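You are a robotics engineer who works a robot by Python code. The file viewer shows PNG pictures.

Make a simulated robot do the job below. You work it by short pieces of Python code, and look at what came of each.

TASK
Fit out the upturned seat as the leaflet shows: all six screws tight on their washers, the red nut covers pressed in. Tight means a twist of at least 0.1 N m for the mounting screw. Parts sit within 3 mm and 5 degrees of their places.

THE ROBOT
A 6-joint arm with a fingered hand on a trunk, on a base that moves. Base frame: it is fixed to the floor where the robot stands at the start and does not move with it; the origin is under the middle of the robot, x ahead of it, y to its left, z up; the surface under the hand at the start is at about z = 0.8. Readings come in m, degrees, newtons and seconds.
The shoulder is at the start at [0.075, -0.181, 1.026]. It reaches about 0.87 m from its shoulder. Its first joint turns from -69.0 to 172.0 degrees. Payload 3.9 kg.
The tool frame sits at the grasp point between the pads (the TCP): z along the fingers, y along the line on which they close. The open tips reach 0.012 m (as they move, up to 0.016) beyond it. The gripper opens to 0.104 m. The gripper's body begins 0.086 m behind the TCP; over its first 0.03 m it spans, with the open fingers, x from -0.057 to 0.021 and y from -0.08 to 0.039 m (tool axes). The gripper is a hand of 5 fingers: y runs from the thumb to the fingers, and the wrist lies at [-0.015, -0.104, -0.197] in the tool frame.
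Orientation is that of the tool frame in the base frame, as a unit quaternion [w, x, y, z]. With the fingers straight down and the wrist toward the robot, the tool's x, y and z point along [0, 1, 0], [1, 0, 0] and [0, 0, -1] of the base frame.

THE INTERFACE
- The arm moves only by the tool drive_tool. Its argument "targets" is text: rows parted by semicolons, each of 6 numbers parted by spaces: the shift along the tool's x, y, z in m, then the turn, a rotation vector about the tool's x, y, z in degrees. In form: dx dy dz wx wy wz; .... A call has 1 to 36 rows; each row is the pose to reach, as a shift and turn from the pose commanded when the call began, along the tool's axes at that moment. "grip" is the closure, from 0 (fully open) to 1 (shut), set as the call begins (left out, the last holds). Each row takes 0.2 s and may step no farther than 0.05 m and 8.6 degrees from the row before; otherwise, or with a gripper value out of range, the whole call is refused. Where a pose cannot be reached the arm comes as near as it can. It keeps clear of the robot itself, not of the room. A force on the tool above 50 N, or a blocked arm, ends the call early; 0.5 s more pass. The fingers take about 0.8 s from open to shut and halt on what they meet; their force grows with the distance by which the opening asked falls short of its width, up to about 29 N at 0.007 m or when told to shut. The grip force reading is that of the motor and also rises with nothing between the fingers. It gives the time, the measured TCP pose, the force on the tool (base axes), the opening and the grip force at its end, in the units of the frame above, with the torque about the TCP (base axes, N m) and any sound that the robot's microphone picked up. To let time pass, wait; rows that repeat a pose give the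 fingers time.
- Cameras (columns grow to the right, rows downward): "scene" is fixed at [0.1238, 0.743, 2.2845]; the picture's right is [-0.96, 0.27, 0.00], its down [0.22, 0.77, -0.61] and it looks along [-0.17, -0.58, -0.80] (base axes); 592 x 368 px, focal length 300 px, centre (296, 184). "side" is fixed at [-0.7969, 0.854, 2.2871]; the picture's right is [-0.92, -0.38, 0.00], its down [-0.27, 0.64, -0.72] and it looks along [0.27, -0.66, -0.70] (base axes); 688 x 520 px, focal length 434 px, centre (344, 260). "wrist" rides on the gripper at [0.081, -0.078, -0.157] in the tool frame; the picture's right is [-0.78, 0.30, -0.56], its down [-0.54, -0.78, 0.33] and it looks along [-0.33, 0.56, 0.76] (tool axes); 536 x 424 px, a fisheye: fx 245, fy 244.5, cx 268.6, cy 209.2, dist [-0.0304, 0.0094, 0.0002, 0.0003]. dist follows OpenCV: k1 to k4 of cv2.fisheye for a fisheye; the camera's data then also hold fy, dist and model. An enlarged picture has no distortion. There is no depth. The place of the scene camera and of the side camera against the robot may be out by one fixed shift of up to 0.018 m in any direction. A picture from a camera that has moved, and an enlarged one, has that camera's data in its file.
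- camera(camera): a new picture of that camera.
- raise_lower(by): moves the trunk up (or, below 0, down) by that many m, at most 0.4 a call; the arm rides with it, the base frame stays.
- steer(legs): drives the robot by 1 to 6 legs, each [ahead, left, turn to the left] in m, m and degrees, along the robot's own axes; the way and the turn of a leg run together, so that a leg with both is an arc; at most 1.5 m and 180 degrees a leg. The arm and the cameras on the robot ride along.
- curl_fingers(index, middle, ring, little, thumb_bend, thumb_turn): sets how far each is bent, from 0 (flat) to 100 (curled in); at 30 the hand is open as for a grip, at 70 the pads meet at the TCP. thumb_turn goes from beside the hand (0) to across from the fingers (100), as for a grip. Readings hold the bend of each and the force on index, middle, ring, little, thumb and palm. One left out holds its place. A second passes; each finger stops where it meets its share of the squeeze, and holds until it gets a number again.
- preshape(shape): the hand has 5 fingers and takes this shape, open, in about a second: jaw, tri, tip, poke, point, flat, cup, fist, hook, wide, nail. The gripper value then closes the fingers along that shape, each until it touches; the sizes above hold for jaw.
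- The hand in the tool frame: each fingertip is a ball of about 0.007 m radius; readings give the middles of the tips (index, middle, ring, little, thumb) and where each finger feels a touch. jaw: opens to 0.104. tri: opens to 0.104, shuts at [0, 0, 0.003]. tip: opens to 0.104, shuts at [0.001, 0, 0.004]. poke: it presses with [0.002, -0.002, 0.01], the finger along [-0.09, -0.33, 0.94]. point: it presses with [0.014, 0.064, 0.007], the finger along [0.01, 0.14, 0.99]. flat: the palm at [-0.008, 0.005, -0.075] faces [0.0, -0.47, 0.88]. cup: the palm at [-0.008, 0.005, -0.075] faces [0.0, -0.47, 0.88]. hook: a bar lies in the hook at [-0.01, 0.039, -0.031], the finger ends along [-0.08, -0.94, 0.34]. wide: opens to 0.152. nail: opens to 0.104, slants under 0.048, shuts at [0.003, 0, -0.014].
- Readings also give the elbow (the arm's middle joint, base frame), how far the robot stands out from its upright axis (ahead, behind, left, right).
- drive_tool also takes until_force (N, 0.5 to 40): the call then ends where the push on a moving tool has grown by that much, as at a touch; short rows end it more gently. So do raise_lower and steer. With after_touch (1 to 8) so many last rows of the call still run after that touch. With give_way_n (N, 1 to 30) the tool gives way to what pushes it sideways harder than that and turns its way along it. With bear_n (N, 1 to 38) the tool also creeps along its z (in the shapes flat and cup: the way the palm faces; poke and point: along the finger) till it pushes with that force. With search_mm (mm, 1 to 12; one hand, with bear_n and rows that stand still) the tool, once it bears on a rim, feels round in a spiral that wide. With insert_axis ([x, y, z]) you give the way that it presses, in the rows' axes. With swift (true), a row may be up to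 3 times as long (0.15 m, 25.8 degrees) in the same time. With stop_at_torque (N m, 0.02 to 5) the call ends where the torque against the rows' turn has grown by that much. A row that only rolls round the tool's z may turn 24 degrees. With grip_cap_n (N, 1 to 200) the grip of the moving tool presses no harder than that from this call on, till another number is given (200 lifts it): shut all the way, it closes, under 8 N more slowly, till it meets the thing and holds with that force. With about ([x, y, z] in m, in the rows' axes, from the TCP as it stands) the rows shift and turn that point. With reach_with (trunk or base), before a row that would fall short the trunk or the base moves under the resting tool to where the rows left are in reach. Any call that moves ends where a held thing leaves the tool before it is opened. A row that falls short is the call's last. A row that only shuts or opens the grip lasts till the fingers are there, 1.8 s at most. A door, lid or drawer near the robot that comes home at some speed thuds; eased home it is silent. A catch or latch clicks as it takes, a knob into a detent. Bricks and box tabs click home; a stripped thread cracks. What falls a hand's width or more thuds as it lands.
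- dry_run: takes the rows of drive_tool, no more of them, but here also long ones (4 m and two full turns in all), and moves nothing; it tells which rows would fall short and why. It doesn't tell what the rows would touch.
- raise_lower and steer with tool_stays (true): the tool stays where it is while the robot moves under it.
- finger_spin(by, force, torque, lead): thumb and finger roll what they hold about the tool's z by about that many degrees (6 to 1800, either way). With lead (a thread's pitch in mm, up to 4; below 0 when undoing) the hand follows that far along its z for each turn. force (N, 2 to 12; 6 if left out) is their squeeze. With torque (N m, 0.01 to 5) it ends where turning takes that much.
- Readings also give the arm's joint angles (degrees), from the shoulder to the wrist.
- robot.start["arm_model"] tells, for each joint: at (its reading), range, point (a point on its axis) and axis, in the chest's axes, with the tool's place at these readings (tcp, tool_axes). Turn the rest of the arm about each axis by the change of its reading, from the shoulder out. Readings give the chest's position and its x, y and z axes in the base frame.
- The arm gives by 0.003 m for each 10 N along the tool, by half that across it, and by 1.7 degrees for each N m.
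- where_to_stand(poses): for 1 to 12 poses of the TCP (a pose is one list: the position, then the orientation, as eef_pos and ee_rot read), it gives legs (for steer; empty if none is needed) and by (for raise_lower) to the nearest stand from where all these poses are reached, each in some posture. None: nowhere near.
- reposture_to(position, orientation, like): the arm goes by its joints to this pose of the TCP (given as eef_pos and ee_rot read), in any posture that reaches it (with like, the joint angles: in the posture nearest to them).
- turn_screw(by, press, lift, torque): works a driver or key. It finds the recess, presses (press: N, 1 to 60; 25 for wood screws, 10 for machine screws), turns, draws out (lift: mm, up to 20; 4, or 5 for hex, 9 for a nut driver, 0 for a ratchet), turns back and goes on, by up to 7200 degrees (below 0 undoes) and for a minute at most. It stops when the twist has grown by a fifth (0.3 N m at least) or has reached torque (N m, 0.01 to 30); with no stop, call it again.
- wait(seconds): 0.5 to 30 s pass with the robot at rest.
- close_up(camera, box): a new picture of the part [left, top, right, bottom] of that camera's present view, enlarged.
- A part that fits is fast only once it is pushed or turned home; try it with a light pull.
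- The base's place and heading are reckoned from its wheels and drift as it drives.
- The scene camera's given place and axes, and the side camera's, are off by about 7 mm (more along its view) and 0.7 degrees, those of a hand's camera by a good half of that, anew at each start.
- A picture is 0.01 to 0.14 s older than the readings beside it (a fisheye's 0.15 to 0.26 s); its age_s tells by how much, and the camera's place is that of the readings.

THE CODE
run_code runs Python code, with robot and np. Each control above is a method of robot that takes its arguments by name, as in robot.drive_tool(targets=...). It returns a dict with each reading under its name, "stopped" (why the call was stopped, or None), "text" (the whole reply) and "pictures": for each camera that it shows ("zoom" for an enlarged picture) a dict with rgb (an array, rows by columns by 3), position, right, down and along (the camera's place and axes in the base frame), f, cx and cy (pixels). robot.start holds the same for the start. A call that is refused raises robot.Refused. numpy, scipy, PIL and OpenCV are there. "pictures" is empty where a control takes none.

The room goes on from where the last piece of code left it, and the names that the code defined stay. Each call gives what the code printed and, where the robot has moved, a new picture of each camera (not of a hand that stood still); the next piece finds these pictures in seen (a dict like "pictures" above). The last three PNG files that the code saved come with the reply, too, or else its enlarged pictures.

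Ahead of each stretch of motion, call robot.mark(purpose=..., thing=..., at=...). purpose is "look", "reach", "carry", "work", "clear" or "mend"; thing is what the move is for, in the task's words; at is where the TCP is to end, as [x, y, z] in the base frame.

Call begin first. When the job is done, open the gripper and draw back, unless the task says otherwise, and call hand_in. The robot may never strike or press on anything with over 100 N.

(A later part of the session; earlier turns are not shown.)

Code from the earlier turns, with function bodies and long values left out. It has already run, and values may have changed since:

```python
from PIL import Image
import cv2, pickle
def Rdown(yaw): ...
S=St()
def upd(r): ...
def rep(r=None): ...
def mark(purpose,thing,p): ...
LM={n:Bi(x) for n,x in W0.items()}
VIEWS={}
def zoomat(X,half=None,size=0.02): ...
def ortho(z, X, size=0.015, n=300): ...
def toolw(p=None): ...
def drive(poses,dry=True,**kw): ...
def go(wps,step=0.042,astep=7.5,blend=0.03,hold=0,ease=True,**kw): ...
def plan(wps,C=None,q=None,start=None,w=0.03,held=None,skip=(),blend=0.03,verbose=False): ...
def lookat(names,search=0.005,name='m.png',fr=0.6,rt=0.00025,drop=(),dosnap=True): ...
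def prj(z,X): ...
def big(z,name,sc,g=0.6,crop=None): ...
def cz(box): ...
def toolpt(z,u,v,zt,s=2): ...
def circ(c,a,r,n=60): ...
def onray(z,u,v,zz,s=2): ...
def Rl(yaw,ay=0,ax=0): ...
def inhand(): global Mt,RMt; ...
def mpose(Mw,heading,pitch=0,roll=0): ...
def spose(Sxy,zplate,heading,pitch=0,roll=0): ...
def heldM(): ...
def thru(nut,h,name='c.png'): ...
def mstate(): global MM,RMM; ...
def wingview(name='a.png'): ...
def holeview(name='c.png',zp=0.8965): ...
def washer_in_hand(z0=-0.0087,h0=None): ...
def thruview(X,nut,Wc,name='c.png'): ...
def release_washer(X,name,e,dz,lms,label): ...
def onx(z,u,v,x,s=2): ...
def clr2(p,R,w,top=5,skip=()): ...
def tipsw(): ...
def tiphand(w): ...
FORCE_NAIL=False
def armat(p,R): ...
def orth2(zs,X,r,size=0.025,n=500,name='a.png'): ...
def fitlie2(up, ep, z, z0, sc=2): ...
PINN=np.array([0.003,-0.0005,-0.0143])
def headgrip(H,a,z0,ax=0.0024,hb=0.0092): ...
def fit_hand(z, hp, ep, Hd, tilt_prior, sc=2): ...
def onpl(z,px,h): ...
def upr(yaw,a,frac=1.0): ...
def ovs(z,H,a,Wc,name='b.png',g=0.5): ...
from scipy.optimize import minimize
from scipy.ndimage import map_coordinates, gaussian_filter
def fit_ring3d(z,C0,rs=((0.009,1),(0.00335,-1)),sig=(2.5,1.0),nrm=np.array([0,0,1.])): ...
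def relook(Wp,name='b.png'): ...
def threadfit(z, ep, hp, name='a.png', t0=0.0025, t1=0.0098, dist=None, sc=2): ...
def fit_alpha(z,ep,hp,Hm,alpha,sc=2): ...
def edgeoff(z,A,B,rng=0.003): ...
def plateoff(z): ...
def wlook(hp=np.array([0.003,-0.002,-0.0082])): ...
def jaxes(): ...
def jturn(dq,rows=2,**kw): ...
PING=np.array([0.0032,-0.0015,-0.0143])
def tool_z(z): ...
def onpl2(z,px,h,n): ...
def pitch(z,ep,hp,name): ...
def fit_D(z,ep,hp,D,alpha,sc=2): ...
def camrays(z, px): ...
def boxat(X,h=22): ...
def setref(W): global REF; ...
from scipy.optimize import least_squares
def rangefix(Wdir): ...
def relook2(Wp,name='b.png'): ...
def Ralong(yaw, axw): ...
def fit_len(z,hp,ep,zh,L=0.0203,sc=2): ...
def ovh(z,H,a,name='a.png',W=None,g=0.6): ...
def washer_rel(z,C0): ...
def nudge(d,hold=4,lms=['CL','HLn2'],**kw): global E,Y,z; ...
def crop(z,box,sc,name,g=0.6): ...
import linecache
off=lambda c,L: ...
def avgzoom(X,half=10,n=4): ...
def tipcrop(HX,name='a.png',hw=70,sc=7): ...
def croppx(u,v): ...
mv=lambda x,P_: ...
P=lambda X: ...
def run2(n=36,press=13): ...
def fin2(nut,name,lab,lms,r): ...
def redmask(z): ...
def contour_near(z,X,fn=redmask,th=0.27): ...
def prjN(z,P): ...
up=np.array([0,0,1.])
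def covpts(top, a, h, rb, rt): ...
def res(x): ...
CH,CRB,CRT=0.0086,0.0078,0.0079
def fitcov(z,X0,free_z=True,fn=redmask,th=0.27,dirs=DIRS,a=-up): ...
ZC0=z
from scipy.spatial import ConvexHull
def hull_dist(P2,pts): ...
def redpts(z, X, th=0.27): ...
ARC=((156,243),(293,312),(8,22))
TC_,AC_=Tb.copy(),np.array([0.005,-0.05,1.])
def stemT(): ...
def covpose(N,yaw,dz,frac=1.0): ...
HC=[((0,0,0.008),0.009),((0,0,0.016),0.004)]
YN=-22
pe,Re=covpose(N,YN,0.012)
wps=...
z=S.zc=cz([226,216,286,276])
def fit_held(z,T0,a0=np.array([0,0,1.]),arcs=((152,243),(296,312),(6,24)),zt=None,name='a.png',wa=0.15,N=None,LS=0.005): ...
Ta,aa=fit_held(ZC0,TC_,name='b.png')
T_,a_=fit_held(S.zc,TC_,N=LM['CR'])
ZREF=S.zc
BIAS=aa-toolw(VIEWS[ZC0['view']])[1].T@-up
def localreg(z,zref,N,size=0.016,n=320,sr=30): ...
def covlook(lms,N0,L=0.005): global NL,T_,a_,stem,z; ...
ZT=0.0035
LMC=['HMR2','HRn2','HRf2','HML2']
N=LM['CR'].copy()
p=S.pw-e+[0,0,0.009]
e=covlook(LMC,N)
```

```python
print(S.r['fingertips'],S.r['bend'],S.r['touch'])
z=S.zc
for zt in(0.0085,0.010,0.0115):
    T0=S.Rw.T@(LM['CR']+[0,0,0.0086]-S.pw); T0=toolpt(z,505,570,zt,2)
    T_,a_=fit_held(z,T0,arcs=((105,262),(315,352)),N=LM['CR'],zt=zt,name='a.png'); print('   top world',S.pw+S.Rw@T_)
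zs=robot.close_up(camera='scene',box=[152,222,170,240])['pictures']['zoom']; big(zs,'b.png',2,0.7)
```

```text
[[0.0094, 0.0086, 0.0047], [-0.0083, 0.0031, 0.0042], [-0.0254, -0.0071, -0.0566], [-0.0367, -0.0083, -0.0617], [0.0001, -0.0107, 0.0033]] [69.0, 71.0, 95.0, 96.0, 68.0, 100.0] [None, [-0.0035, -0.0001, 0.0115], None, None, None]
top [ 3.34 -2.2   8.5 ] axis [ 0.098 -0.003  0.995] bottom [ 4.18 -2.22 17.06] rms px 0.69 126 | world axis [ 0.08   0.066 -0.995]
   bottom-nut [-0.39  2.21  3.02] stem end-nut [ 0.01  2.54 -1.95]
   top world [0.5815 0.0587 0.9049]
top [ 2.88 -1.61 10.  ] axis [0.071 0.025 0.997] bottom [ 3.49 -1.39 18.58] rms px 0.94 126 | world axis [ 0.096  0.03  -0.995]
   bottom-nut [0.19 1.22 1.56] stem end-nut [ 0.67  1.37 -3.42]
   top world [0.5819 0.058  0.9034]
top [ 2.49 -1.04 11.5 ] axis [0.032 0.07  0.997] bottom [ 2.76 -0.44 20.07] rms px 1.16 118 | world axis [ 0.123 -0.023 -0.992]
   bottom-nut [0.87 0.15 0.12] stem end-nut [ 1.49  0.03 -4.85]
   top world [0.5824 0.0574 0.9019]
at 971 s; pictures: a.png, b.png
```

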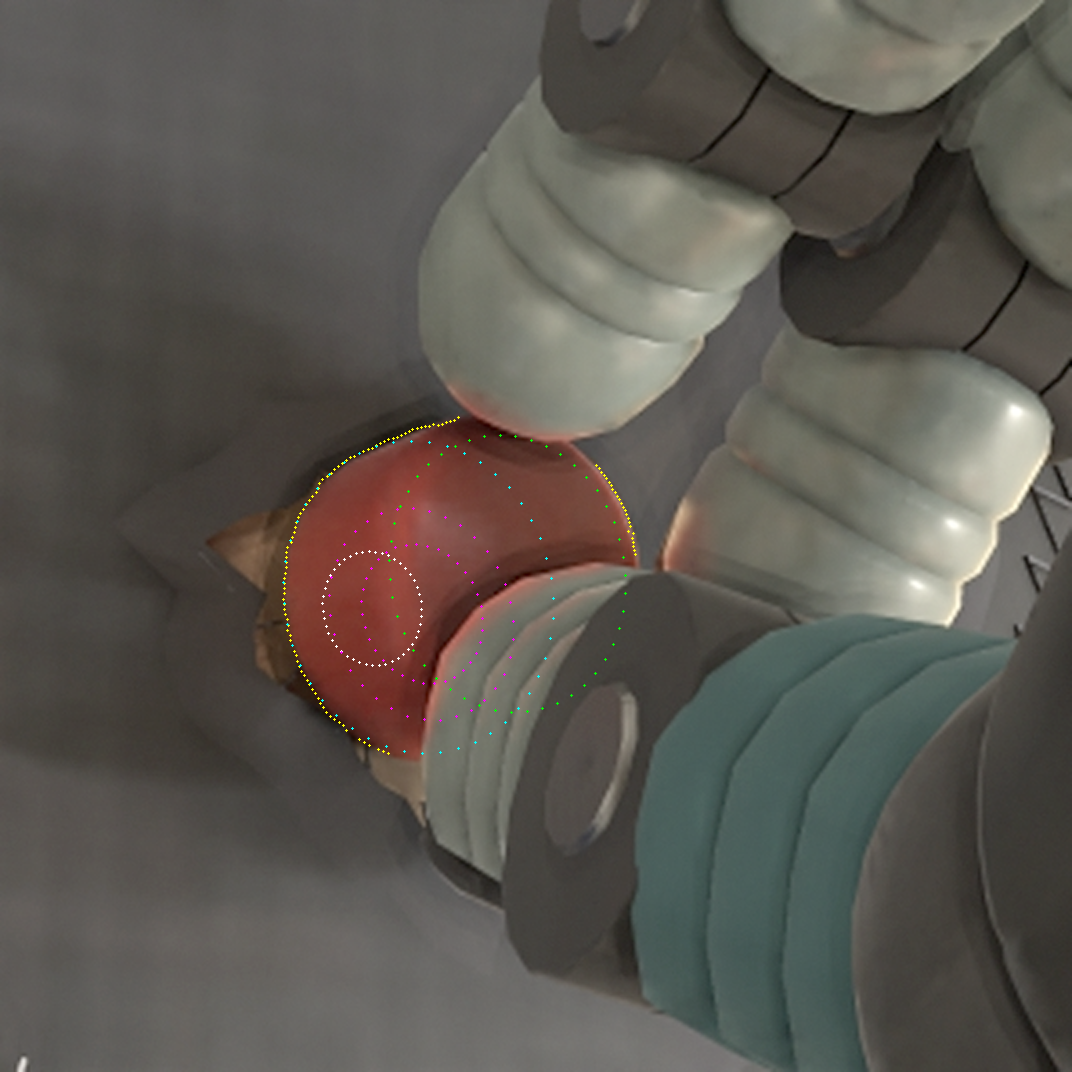

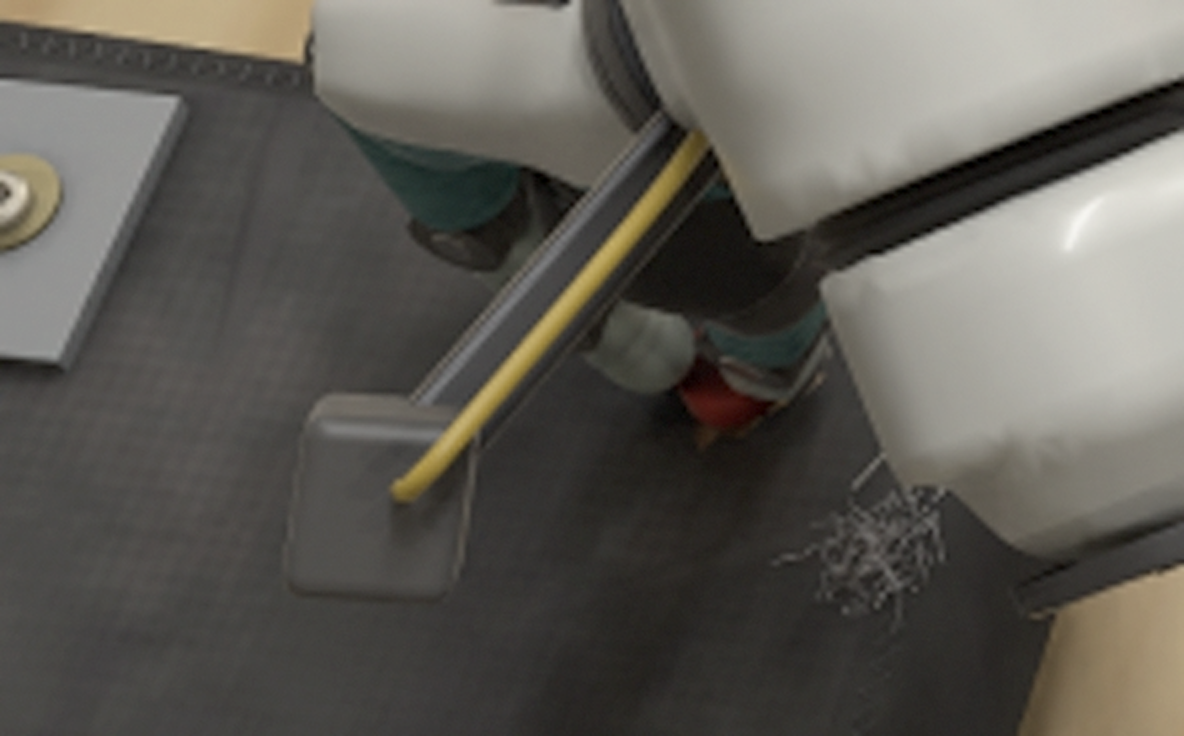

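```python
mark('clear','first red nut cover',S.pw+[0,0,0.02])
p0,R0=S.pw.copy(),S.Rw.copy(); R1=Rdown(YN)
go([(p0+[0,0,0.008],R0),(p0+[0,-0.003,0.024],R1)],step=0.009,astep=2,blend=0.004,hold=4)
lookat(LMC); z=S.zc=zoomat(LM['CR']+[0,0,0.005],half=20); big(z,'b.png',2,0.7)
def fit_world(z,X0,name='a.png',arcs=((0,359),),N=None):
    T0=S.Rw.T@(X0-S.pw); return fit_held(z,T0,a0=S.Rw.T@-up,arcs=arcs,N=N,zt=T0[2],name=name)
for dz in(0,0.0015,0.003):
    T_,a_=fit_world(z,LM['CR']+[0,0,0.0086+dz],N=LM['CR']); print('   top-nut',((S.pw+S.Rw@T_-LM['CR'])*1000).round(2))
```

```text
t 973.1 stopped: None | tcp [0.5803 0.0533 0.9385] yaw -22.0 z [-0.001  0.001 -1.   ] F [0.1, -1.1, -0.1] T [0.03, 0.01, -0.02] w 0.0002 gf 8.3 ff [0.0, 0.0, 0.1, 0.0, 0.0, 0.1] q [ -8.  16.   0. 123. -18. -98.  62.] 
   > mean force: [-0.14, 0.09, 0.16]
HMR2 [0.6 1.4] r4.32 f0.93 | HRn2 [0.7 1.6] r4.32 f0.97 | HRf2 [0.9 1.6] r4.32 f0.90 | 
used ['HMR2', 'HRn2', 'HRf2'] | cmd [0.5819 0.052  0.9375]
dc [0.22 6.76 2.61 4.01 7.09 2.87] sd [0.36 0.32 0.62 0.75 0.67 0.91] rms mm 0.05 tips [1.9 0.8 1. ] T [ 1.8 -4.7 -0.  -0.   0.  17.9]
 view 333 dv [-0.42 -0.98  0.33 -0.55  1.32 -1.26] rms 0.02 3
tool [0.5814 0.0522 0.9382] yaw -22.05 z [ 0.0015  0.0008 -1.    ] vs reading mm [ 1.  -1.  -0.3]
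top [ 4.26  0.02 36.32] axis [ 0.068 -0.068  0.995] bottom [ 4.85 -0.57 44.88] rms px 1.49 216 | world axis [-0.036  0.089 -0.995]
   bottom-nut [ 0.08 -0.14  0.04] stem end-nut [-0.1   0.31 -4.94]
   top-nut [ 0.4  -0.91  8.6 ]
top [ 4.95 -0.84 34.82] axis [ 0.057 -0.033  0.998] bottom [ 5.44 -1.12 43.4 ] rms px 1.13 238 | world axis [-0.008  0.066 -0.998]
   bottom-nut [-0.21  0.61  1.52] stem end-nut [-0.25  0.94 -3.47]
   top-nut [-0.15  0.04 10.1 ]
top [ 5.61 -1.58 33.32] axis [ 0.036 -0.011  0.999] bottom [ 5.92 -1.67 41.91] rms px 0.73 240 | world axis [ 0.004  0.039 -0.999]
   bottom-nut [-0.54  1.27  3.01] stem end-nut [-0.52  1.46 -1.99]
   top-nut [-0.58  0.94 11.6 ]
at 973 s; pictures: scene, wrist, side, m.png, b.png, a.png
```

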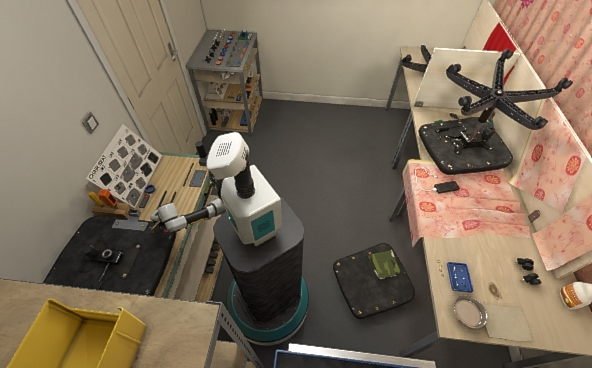

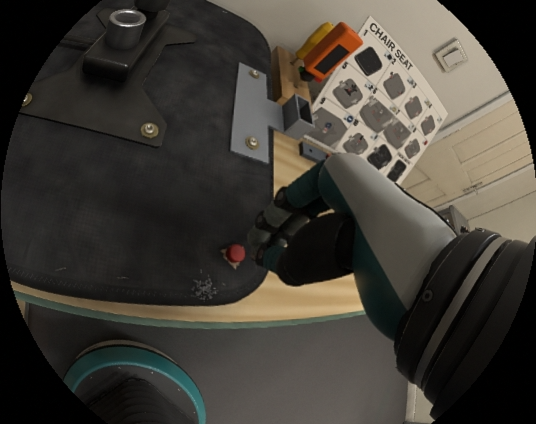

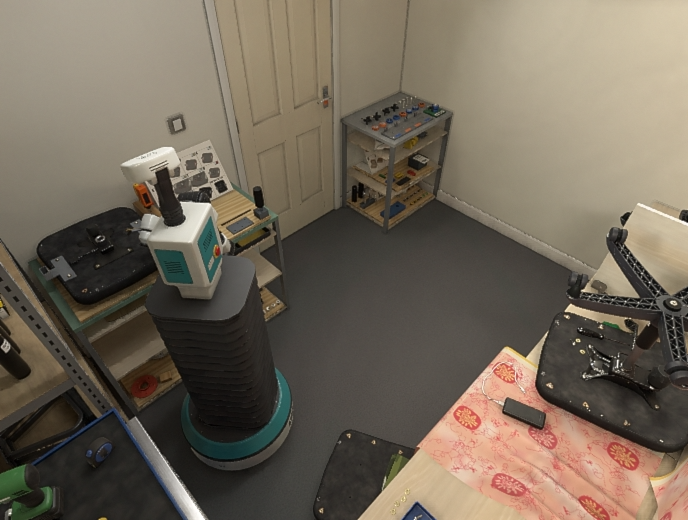

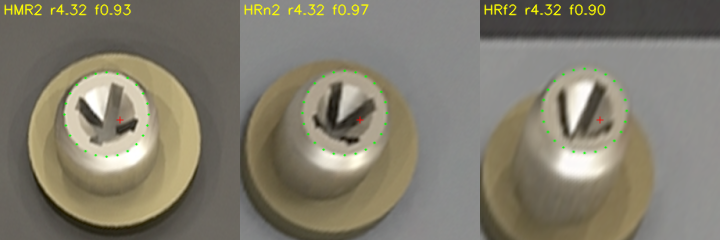

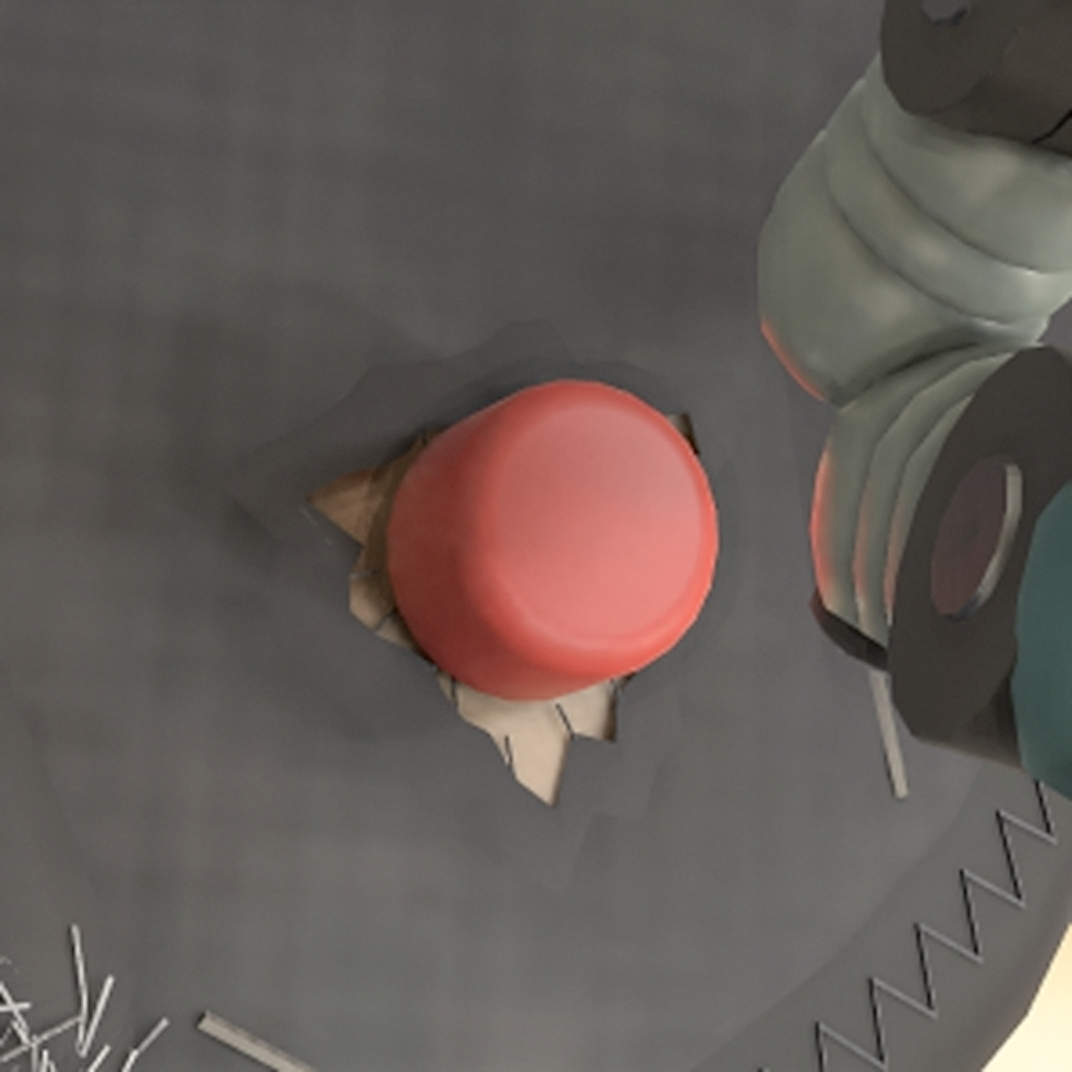

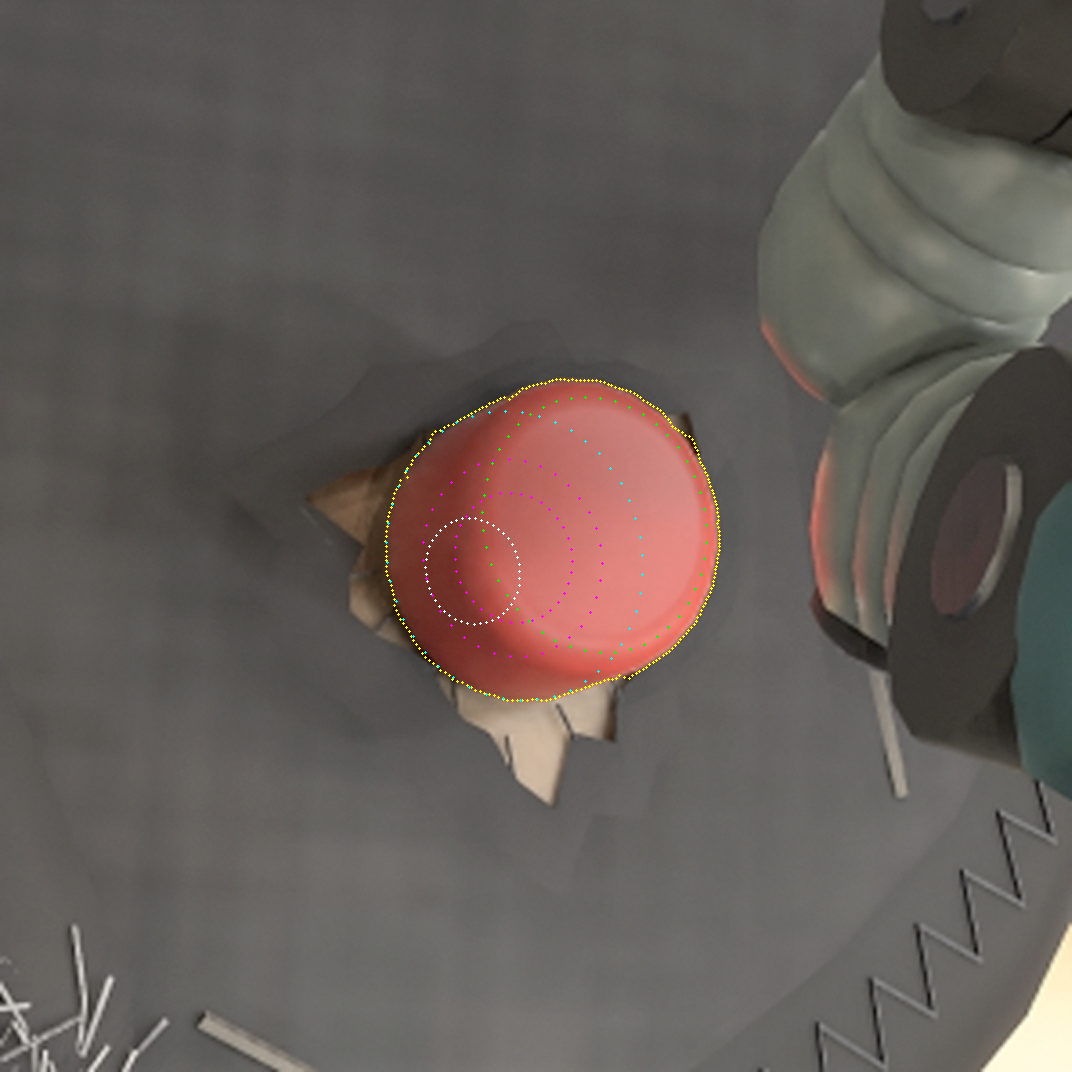

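```python
for q0,q1 in(((151,535),(307,499)),((199,648),(351,610))):
    print(((onray(z,*q1,0.8938)-onray(ZREF,*q0,0.8938))*1000).round(2))
ZP0=z
mark('work','first red nut cover',LM['CR']+[0,0,0.0186])
r=upd(robot.preshape(shape='poke')); rep(); print(r['fingertips'],r['bend'])
PK=np.array([0.002,-0.002,0.010]); R1=Rl(YN,0,0)
top=LM['CR']+[0,0,0.0095]; p=top-R1@PK
print(plan([(p+[0,0,0.01],R1),(p-[0,0,0.008],R1)],w=0.0,skip=('seat',)))
go([(p+[0,0,0.012],R1),(p+[0,0,0.005],R1)],step=0.008,blend=0.004,hold=4)
lookat(LMC); z=S.zc=cz([226,216,286,276]); big(z,'a.png',2,0.7); print((S.pw+S.Rw@PK-top)*1000,(prj(z,S.pw+S.Rw@PK)+.5)*2)
```

```text
[-0.16  0.14  0.  ]
[-0.23  0.14  0.  ]
t 974.7 stopped: None | tcp [0.5802 0.0532 0.9385] yaw -22.0 z [-0.001  0.001 -1.   ] F [-0.2, -0.2, 0.1] T [-0.02, 0.01, -0.02] w 0.0002 gf 0.0 ff [0.1, 0.0, 0.0, 0.0, 0.0, 0.1] q [ -8.  16.   0. 123. -18. -98.  62.] 
[[0.0009, 0.0062, 0.0052], [-0.0097, -0.0035, -0.0431], [-0.0253, -0.0067, -0.0509], [-0.037, -0.009, -0.0552], [0.0107, 0.0012, -0.0391]] [66.0, 90.0, 93.0, 92.0, 100.0, 94.0]
n 3 margin 19 err 0.0001 elbow_z 1.01 maxdq 4 det -19..-15 q [-10.  15.   0. 117. -18. -91.  64.]
    table 0.079(tip@2), tubeR 0.132(hand7@2), rail2 0.165(tip@2), mbox 0.190(hand7@2)
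t 976.7 stopped: None | tcp [0.5829 0.0553 0.9169] yaw -22.0 z [-0.001  0.001 -1.   ] F [-0.3, 0.2, 0.1] T [0.01, 0.0, 0.06] w 0.0002 gf 0.0 ff [0.1, 0.1, 0.1, 0.1, 0.1, 0.0] q [ -9.  15.   0. 119. -19. -94.  62.] 
   > mean force: [-0.01, -0.1, -0.03]
HMR2 [0.4 0.2] r4.29 f0.93 | HRn2 [0.2 1. ] r4.29 f0.97 | HRf2 [-1.2  1.2] r4.27 f0.89 | 
used ['HMR2', 'HRn2', 'HRf2'] | cmd [0.5837 0.0544 0.9177]
dc [0.22 6.79 2.64 4.03 7.13 2.91] sd [0.36 0.32 0.62 0.75 0.67 0.9 ] rms mm 0.05 tips [1.9 0.8 1. ] T [ 1.7 -4.8 -0.  -0.   0.  17.9]
 view 334 dv [-1.36  0.02  0.72 -1.1  -1.26 -0.36] rms 0.01 3
tool [0.5837 0.0551 0.9164] yaw -22.02 z [ 0.0011  0.001  -1.    ] vs reading mm [ 0.9 -0.1 -0.4]
[-0.0145  0.6634  3.682 ] [526.9539 587.7305]
at 977 s; pictures: scene, wrist, side, m.png, a.png
```

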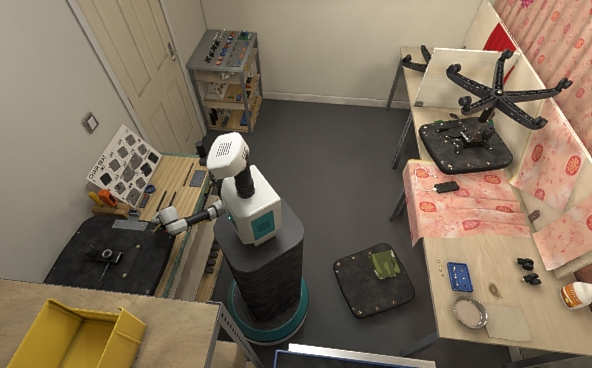

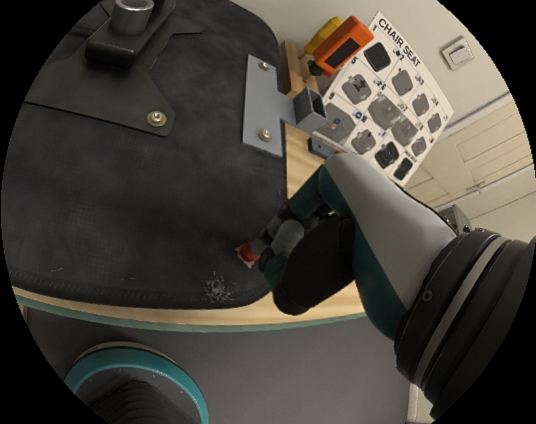

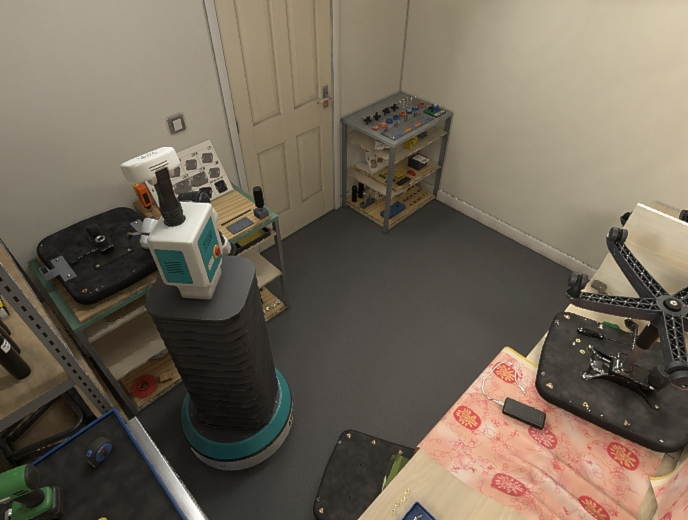

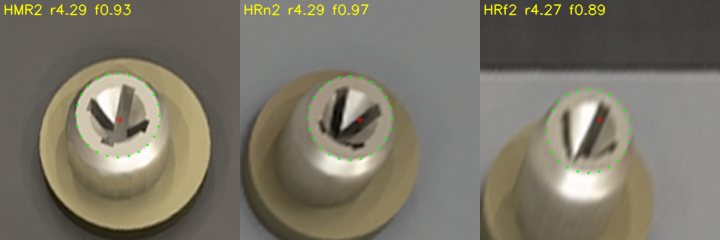

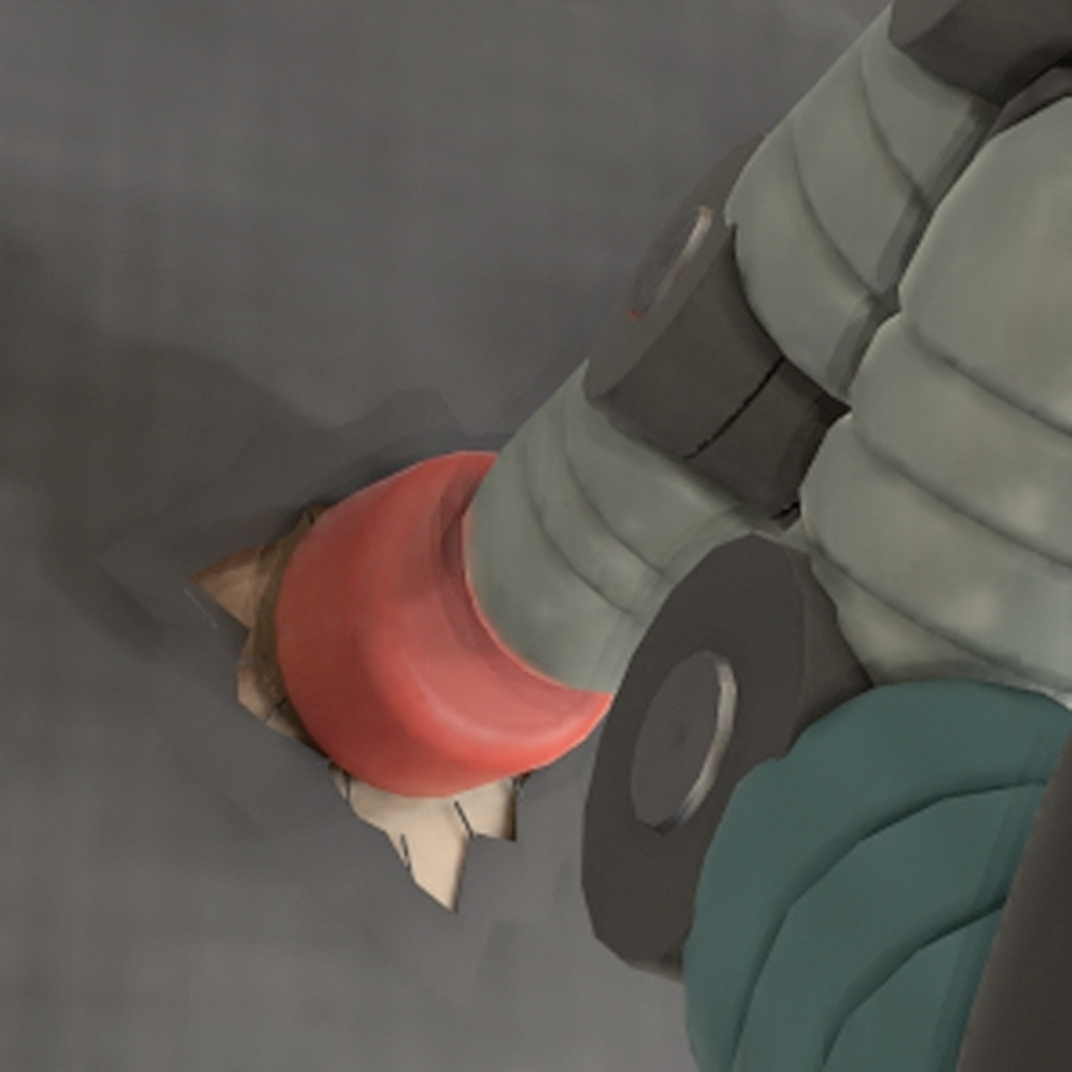

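```python
PK=np.array([0.001,0.002,0.0125]); p=top-S.Rw@PK; R1=S.Rw.copy(); print((p-S.pw)*1000)
ps=[(np.r_[p[:2],S.pw[2]+0.0005],R1)]*2+[(np.r_[p[:2],S.pw[2]-0.0008*k],R1) for k in range(1,9)]
r=drive(ps,dry=False,until_force=2)
lookat(LMC); z=S.zc=cz([226,216,286,276]); big(z,'a.png',2,0.7); ZP1=z
tp=np.array(S.r['touch'][0]); print('touch - nut',(S.pw+S.Rw@tp-LM['CR'])*1000)
```

```text
[-3.3216  1.7606 -1.183 ]
t 979.2 stopped: stopped in row 10: the force on the tool changed by as much as was asked; the commanded pose now lies on the row's line, as far along as the tool got | tcp [0.5811 0.0566 0.9147] yaw -22.0 z [-0.001  0.001 -1.   ] F [-0.7, -0.1, 1.2] T [0.03, 0.0, 0.04] w 0.0002 gf 0.1 ff [0.4, 0.0, 0.0, 0.0, 0.0, 0.0] q [ -9.  14.   0. 119. -20. -93.  62.] 
   > touch: [[0.0049, 0.0033, 0.0107], -, -, -, -]
   > heard: snap
   > stopped in row 10: the force on the tool changed by as much as was asked; the commanded pose now lies on the row's line, as far along as the tool got
HMR2 [ 0.1 -0.6] r4.29 f0.94 | HRn2 [ 0.  -0.3] r4.31 f0.96 | HRf2 [-1.   0.1] r4.26 f0.90 | 
used ['HMR2', 'HRn2', 'HRf2'] | cmd [0.5811 0.0566 0.9147]
dc [0.22 6.81 2.63 4.07 7.13 2.88] sd [0.36 0.31 0.62 0.74 0.67 0.89] rms mm 0.05 tips [1.9 0.8 1. ] T [ 1.6 -4.7 -0.  -0.   0.  17.9]
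 view 335 dv [-0.7   0.73  0.09 -0.34 -1.86 -0.73] rms 0.02 3
tool [0.5811 0.0562 0.913 ] yaw -22.09 z [ 0.0008 -0.0004 -1.    ] vs reading mm [ 0.1 -0.4 -1.7]
touch - nut [3.4159 2.5522 9.0246]
at 979 s; pictures: scene, wrist, side, m.png, a.png
```

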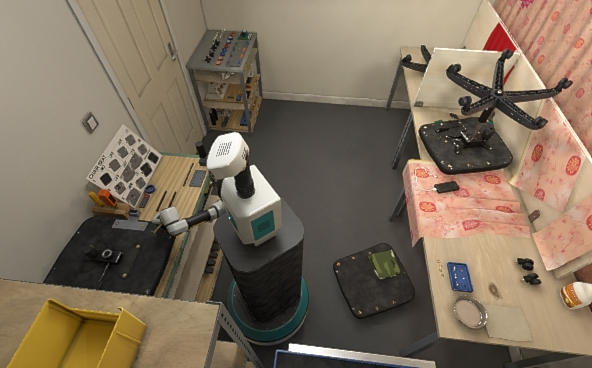

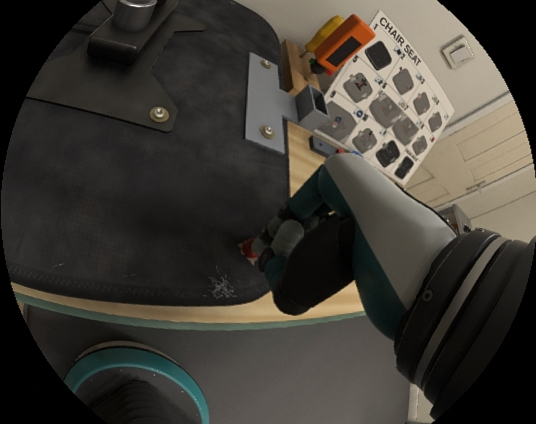

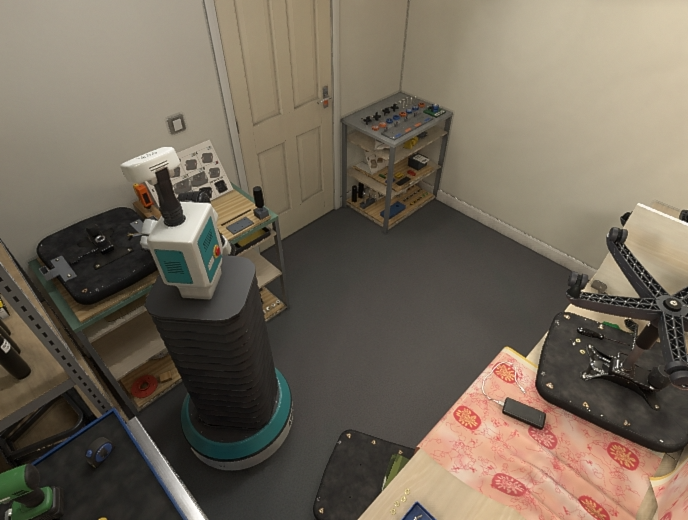

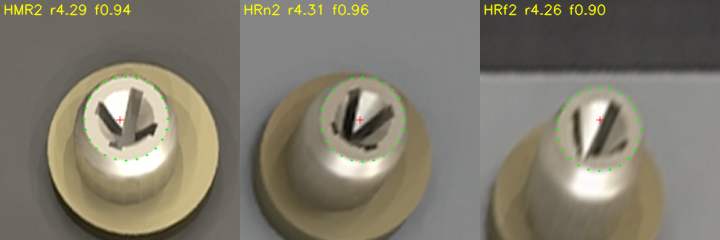

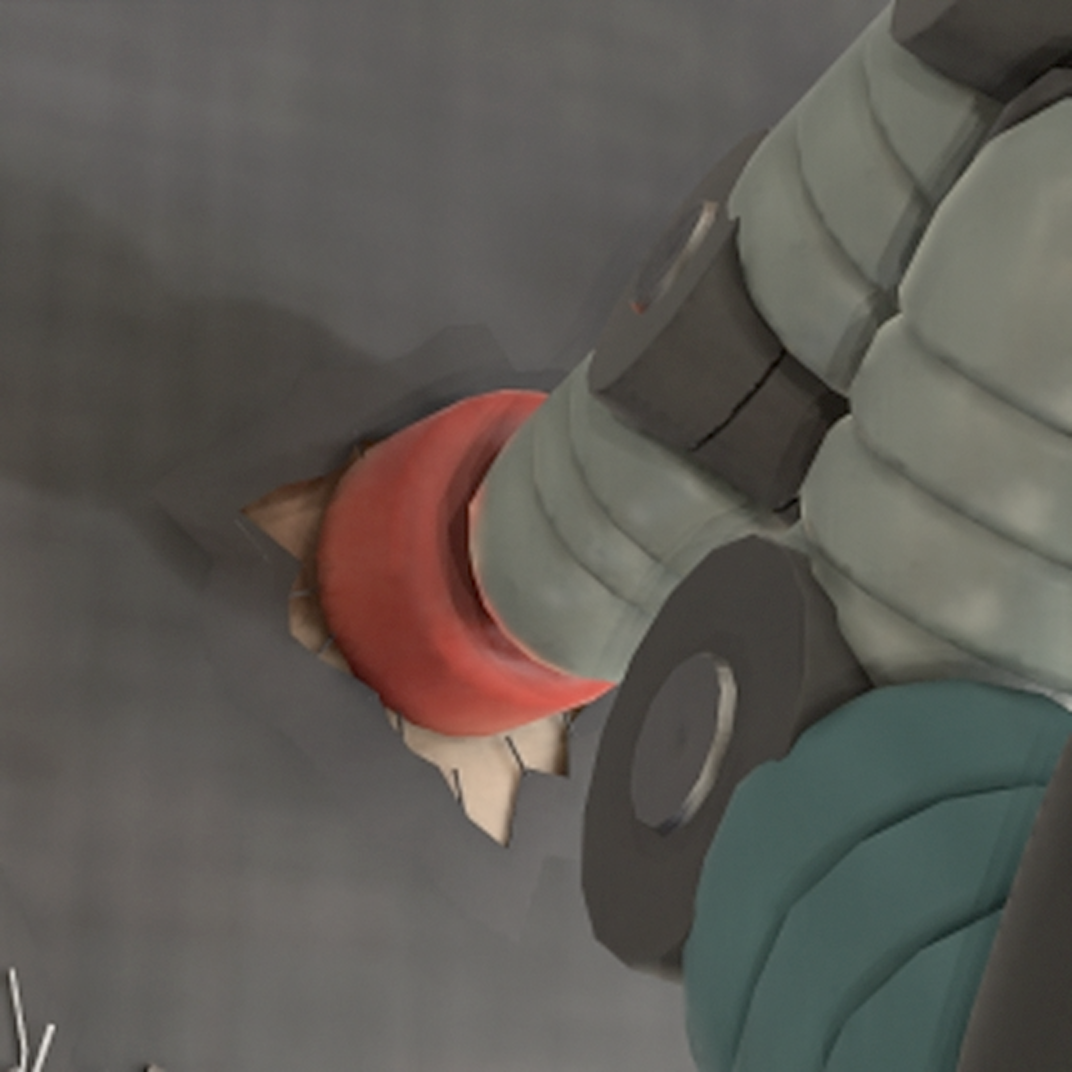

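```python
p0,R0=S.pw.copy(),S.Rw.copy()
r=drive([(p0-[0,0,0.0008*k],R0) for k in range(1,9)],dry=False,until_force=9)
lookat(LMC); z=S.zc=cz([226,216,286,276]); big(z,'a.png',2,0.7)
```

```text
t 981.2 stopped: stopped in row 8: the force on the tool changed by as much as was asked; the commanded pose now lies on the row's line, as far along as the tool got | tcp [0.5799 0.0559 0.9157] yaw -21.9 z [-0.001  0.001 -1.   ] F [1.7, 0.3, 1.4] T [0.01, -0.05, -0.04] w 0.0002 gf 0.1 ff [1.7, 0.0, 0.0, 0.0, 0.1, 0.1] q [ -9.  14.   0. 119. -20. -93.  62.] 
   > touch: [[0.0046, 0.0029, 0.0108], -, -, -, -]
   > stopped in row 8: the force on the tool changed by as much as was asked; the commanded pose now lies on the row's line, as far along as the tool got
HMR2 [0.2 0.6] r4.32 f0.93 | HRn2 [0.4 0.3] r4.33 f0.97 | HRf2 [0.6 0.2] r4.33 f0.92 | 
used ['HMR2', 'HRn2', 'HRf2'] | cmd [0.5799 0.0559 0.9157]
dc [0.22 6.8  2.65 4.04 7.13 2.93] sd [0.36 0.31 0.61 0.74 0.67 0.89] rms mm 0.05 tips [1.9 0.8 1. ] T [ 1.7 -4.8 -0.  -0.   0.  17.9]
 view 336 dv [ 0.03 -0.74 -0.29  0.87 -0.07  0.63] rms 0.02 3
tool [0.5816 0.0553 0.9134] yaw -22.04 z [ 0.0028  0.0002 -1.    ] vs reading mm [ 1.7 -0.5 -2.3]
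at 981 s; pictures: scene, wrist, side, m.png, a.png
```

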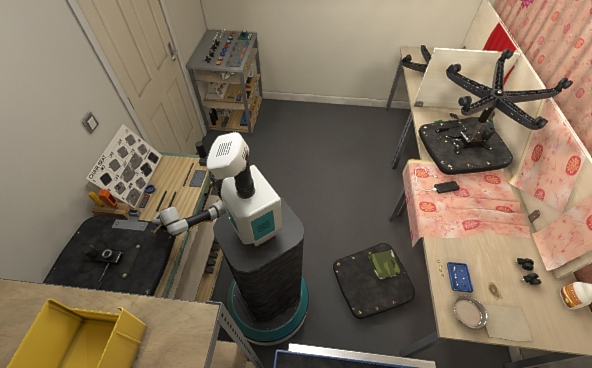

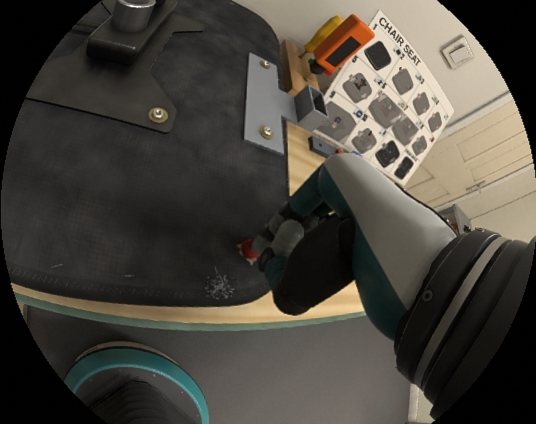

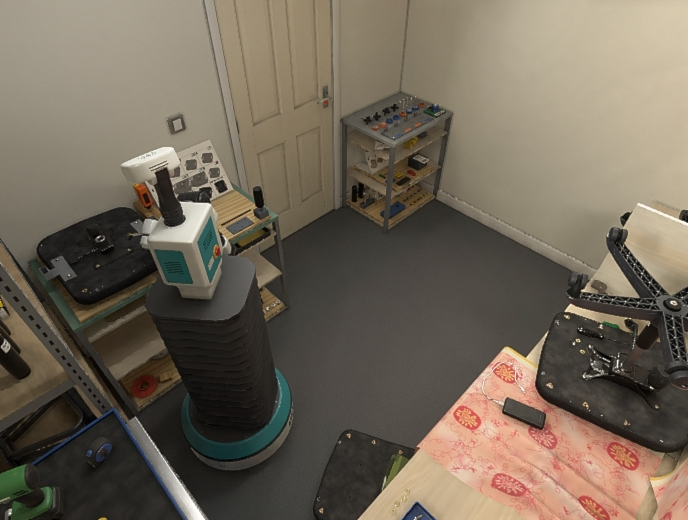

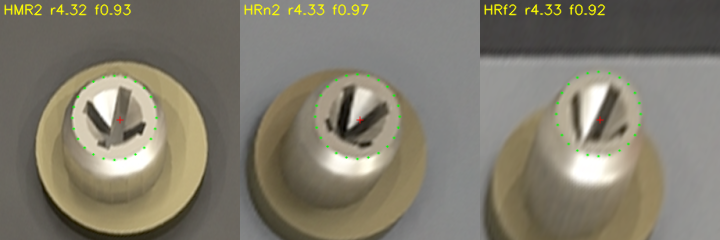

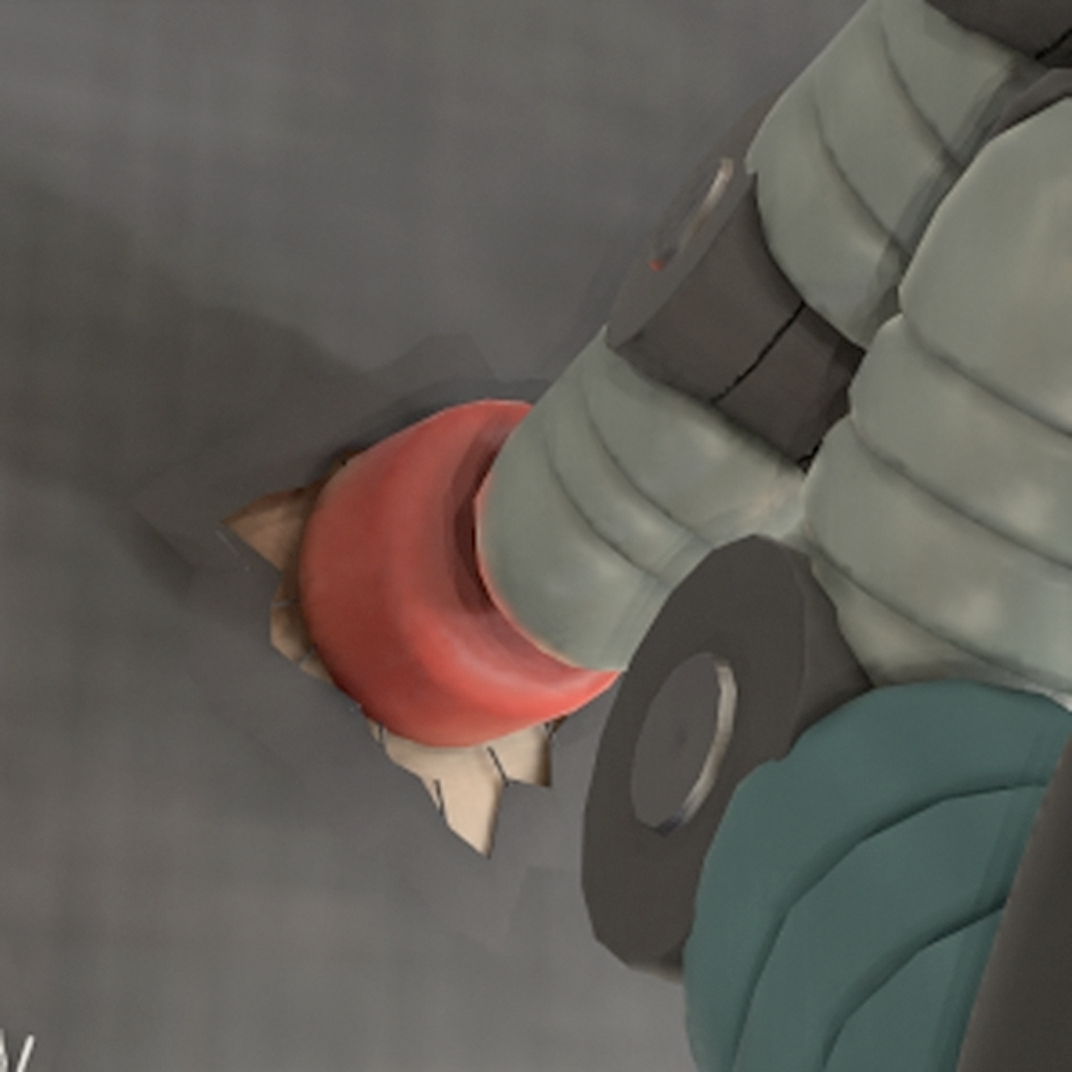

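```python
names=[k for k,v in globals().items() if callable(v) and getattr(getattr(v,'__code__',None),'co_filename','').startswith('code')]; print(names)
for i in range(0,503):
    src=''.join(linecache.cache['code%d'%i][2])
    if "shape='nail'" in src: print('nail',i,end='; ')
print(PINN,PING,FORCE_NAIL)
```

```text
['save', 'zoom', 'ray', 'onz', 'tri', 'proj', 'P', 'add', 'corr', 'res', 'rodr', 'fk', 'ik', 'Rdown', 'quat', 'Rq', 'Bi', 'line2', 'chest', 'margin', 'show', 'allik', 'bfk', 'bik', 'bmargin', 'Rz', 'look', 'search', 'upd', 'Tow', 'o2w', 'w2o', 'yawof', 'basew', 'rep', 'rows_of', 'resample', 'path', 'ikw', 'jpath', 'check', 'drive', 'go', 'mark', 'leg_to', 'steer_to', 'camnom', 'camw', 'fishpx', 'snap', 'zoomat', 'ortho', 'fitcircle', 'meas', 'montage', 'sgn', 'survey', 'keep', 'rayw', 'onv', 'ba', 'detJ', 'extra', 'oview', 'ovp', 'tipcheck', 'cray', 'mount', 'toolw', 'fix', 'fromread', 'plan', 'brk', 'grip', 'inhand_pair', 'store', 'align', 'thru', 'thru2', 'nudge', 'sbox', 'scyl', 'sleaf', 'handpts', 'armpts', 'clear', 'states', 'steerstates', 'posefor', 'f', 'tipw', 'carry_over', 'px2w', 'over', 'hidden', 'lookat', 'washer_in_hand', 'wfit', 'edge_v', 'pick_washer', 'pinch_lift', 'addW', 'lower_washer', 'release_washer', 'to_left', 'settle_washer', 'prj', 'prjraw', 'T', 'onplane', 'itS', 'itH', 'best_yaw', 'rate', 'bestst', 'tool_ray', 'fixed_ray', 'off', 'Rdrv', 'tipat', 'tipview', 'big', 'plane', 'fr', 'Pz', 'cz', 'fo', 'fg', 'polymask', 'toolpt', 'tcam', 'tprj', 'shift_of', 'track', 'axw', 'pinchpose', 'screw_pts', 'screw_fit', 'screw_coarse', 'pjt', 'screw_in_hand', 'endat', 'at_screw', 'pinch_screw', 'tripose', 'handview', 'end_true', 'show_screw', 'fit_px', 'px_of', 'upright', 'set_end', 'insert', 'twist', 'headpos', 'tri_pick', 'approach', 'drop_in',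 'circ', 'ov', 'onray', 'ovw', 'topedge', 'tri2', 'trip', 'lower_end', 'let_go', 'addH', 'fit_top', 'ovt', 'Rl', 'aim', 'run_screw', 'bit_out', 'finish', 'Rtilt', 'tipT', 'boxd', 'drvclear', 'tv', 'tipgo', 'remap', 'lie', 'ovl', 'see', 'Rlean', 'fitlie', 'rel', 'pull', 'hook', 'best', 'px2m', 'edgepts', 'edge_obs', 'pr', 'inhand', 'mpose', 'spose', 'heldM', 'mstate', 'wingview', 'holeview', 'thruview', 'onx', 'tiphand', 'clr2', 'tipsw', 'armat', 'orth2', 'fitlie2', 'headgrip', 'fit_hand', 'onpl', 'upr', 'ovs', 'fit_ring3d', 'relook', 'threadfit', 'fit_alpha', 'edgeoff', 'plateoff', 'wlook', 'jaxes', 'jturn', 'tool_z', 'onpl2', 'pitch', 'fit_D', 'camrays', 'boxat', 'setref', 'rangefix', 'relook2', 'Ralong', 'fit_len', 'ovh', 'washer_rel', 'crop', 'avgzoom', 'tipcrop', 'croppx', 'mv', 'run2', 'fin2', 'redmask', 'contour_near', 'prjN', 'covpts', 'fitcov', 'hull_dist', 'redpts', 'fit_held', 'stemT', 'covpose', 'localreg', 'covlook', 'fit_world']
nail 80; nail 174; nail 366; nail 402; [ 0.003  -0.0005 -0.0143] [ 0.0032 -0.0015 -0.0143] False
at 981 s; pictures: none, as the robot has not moved
```

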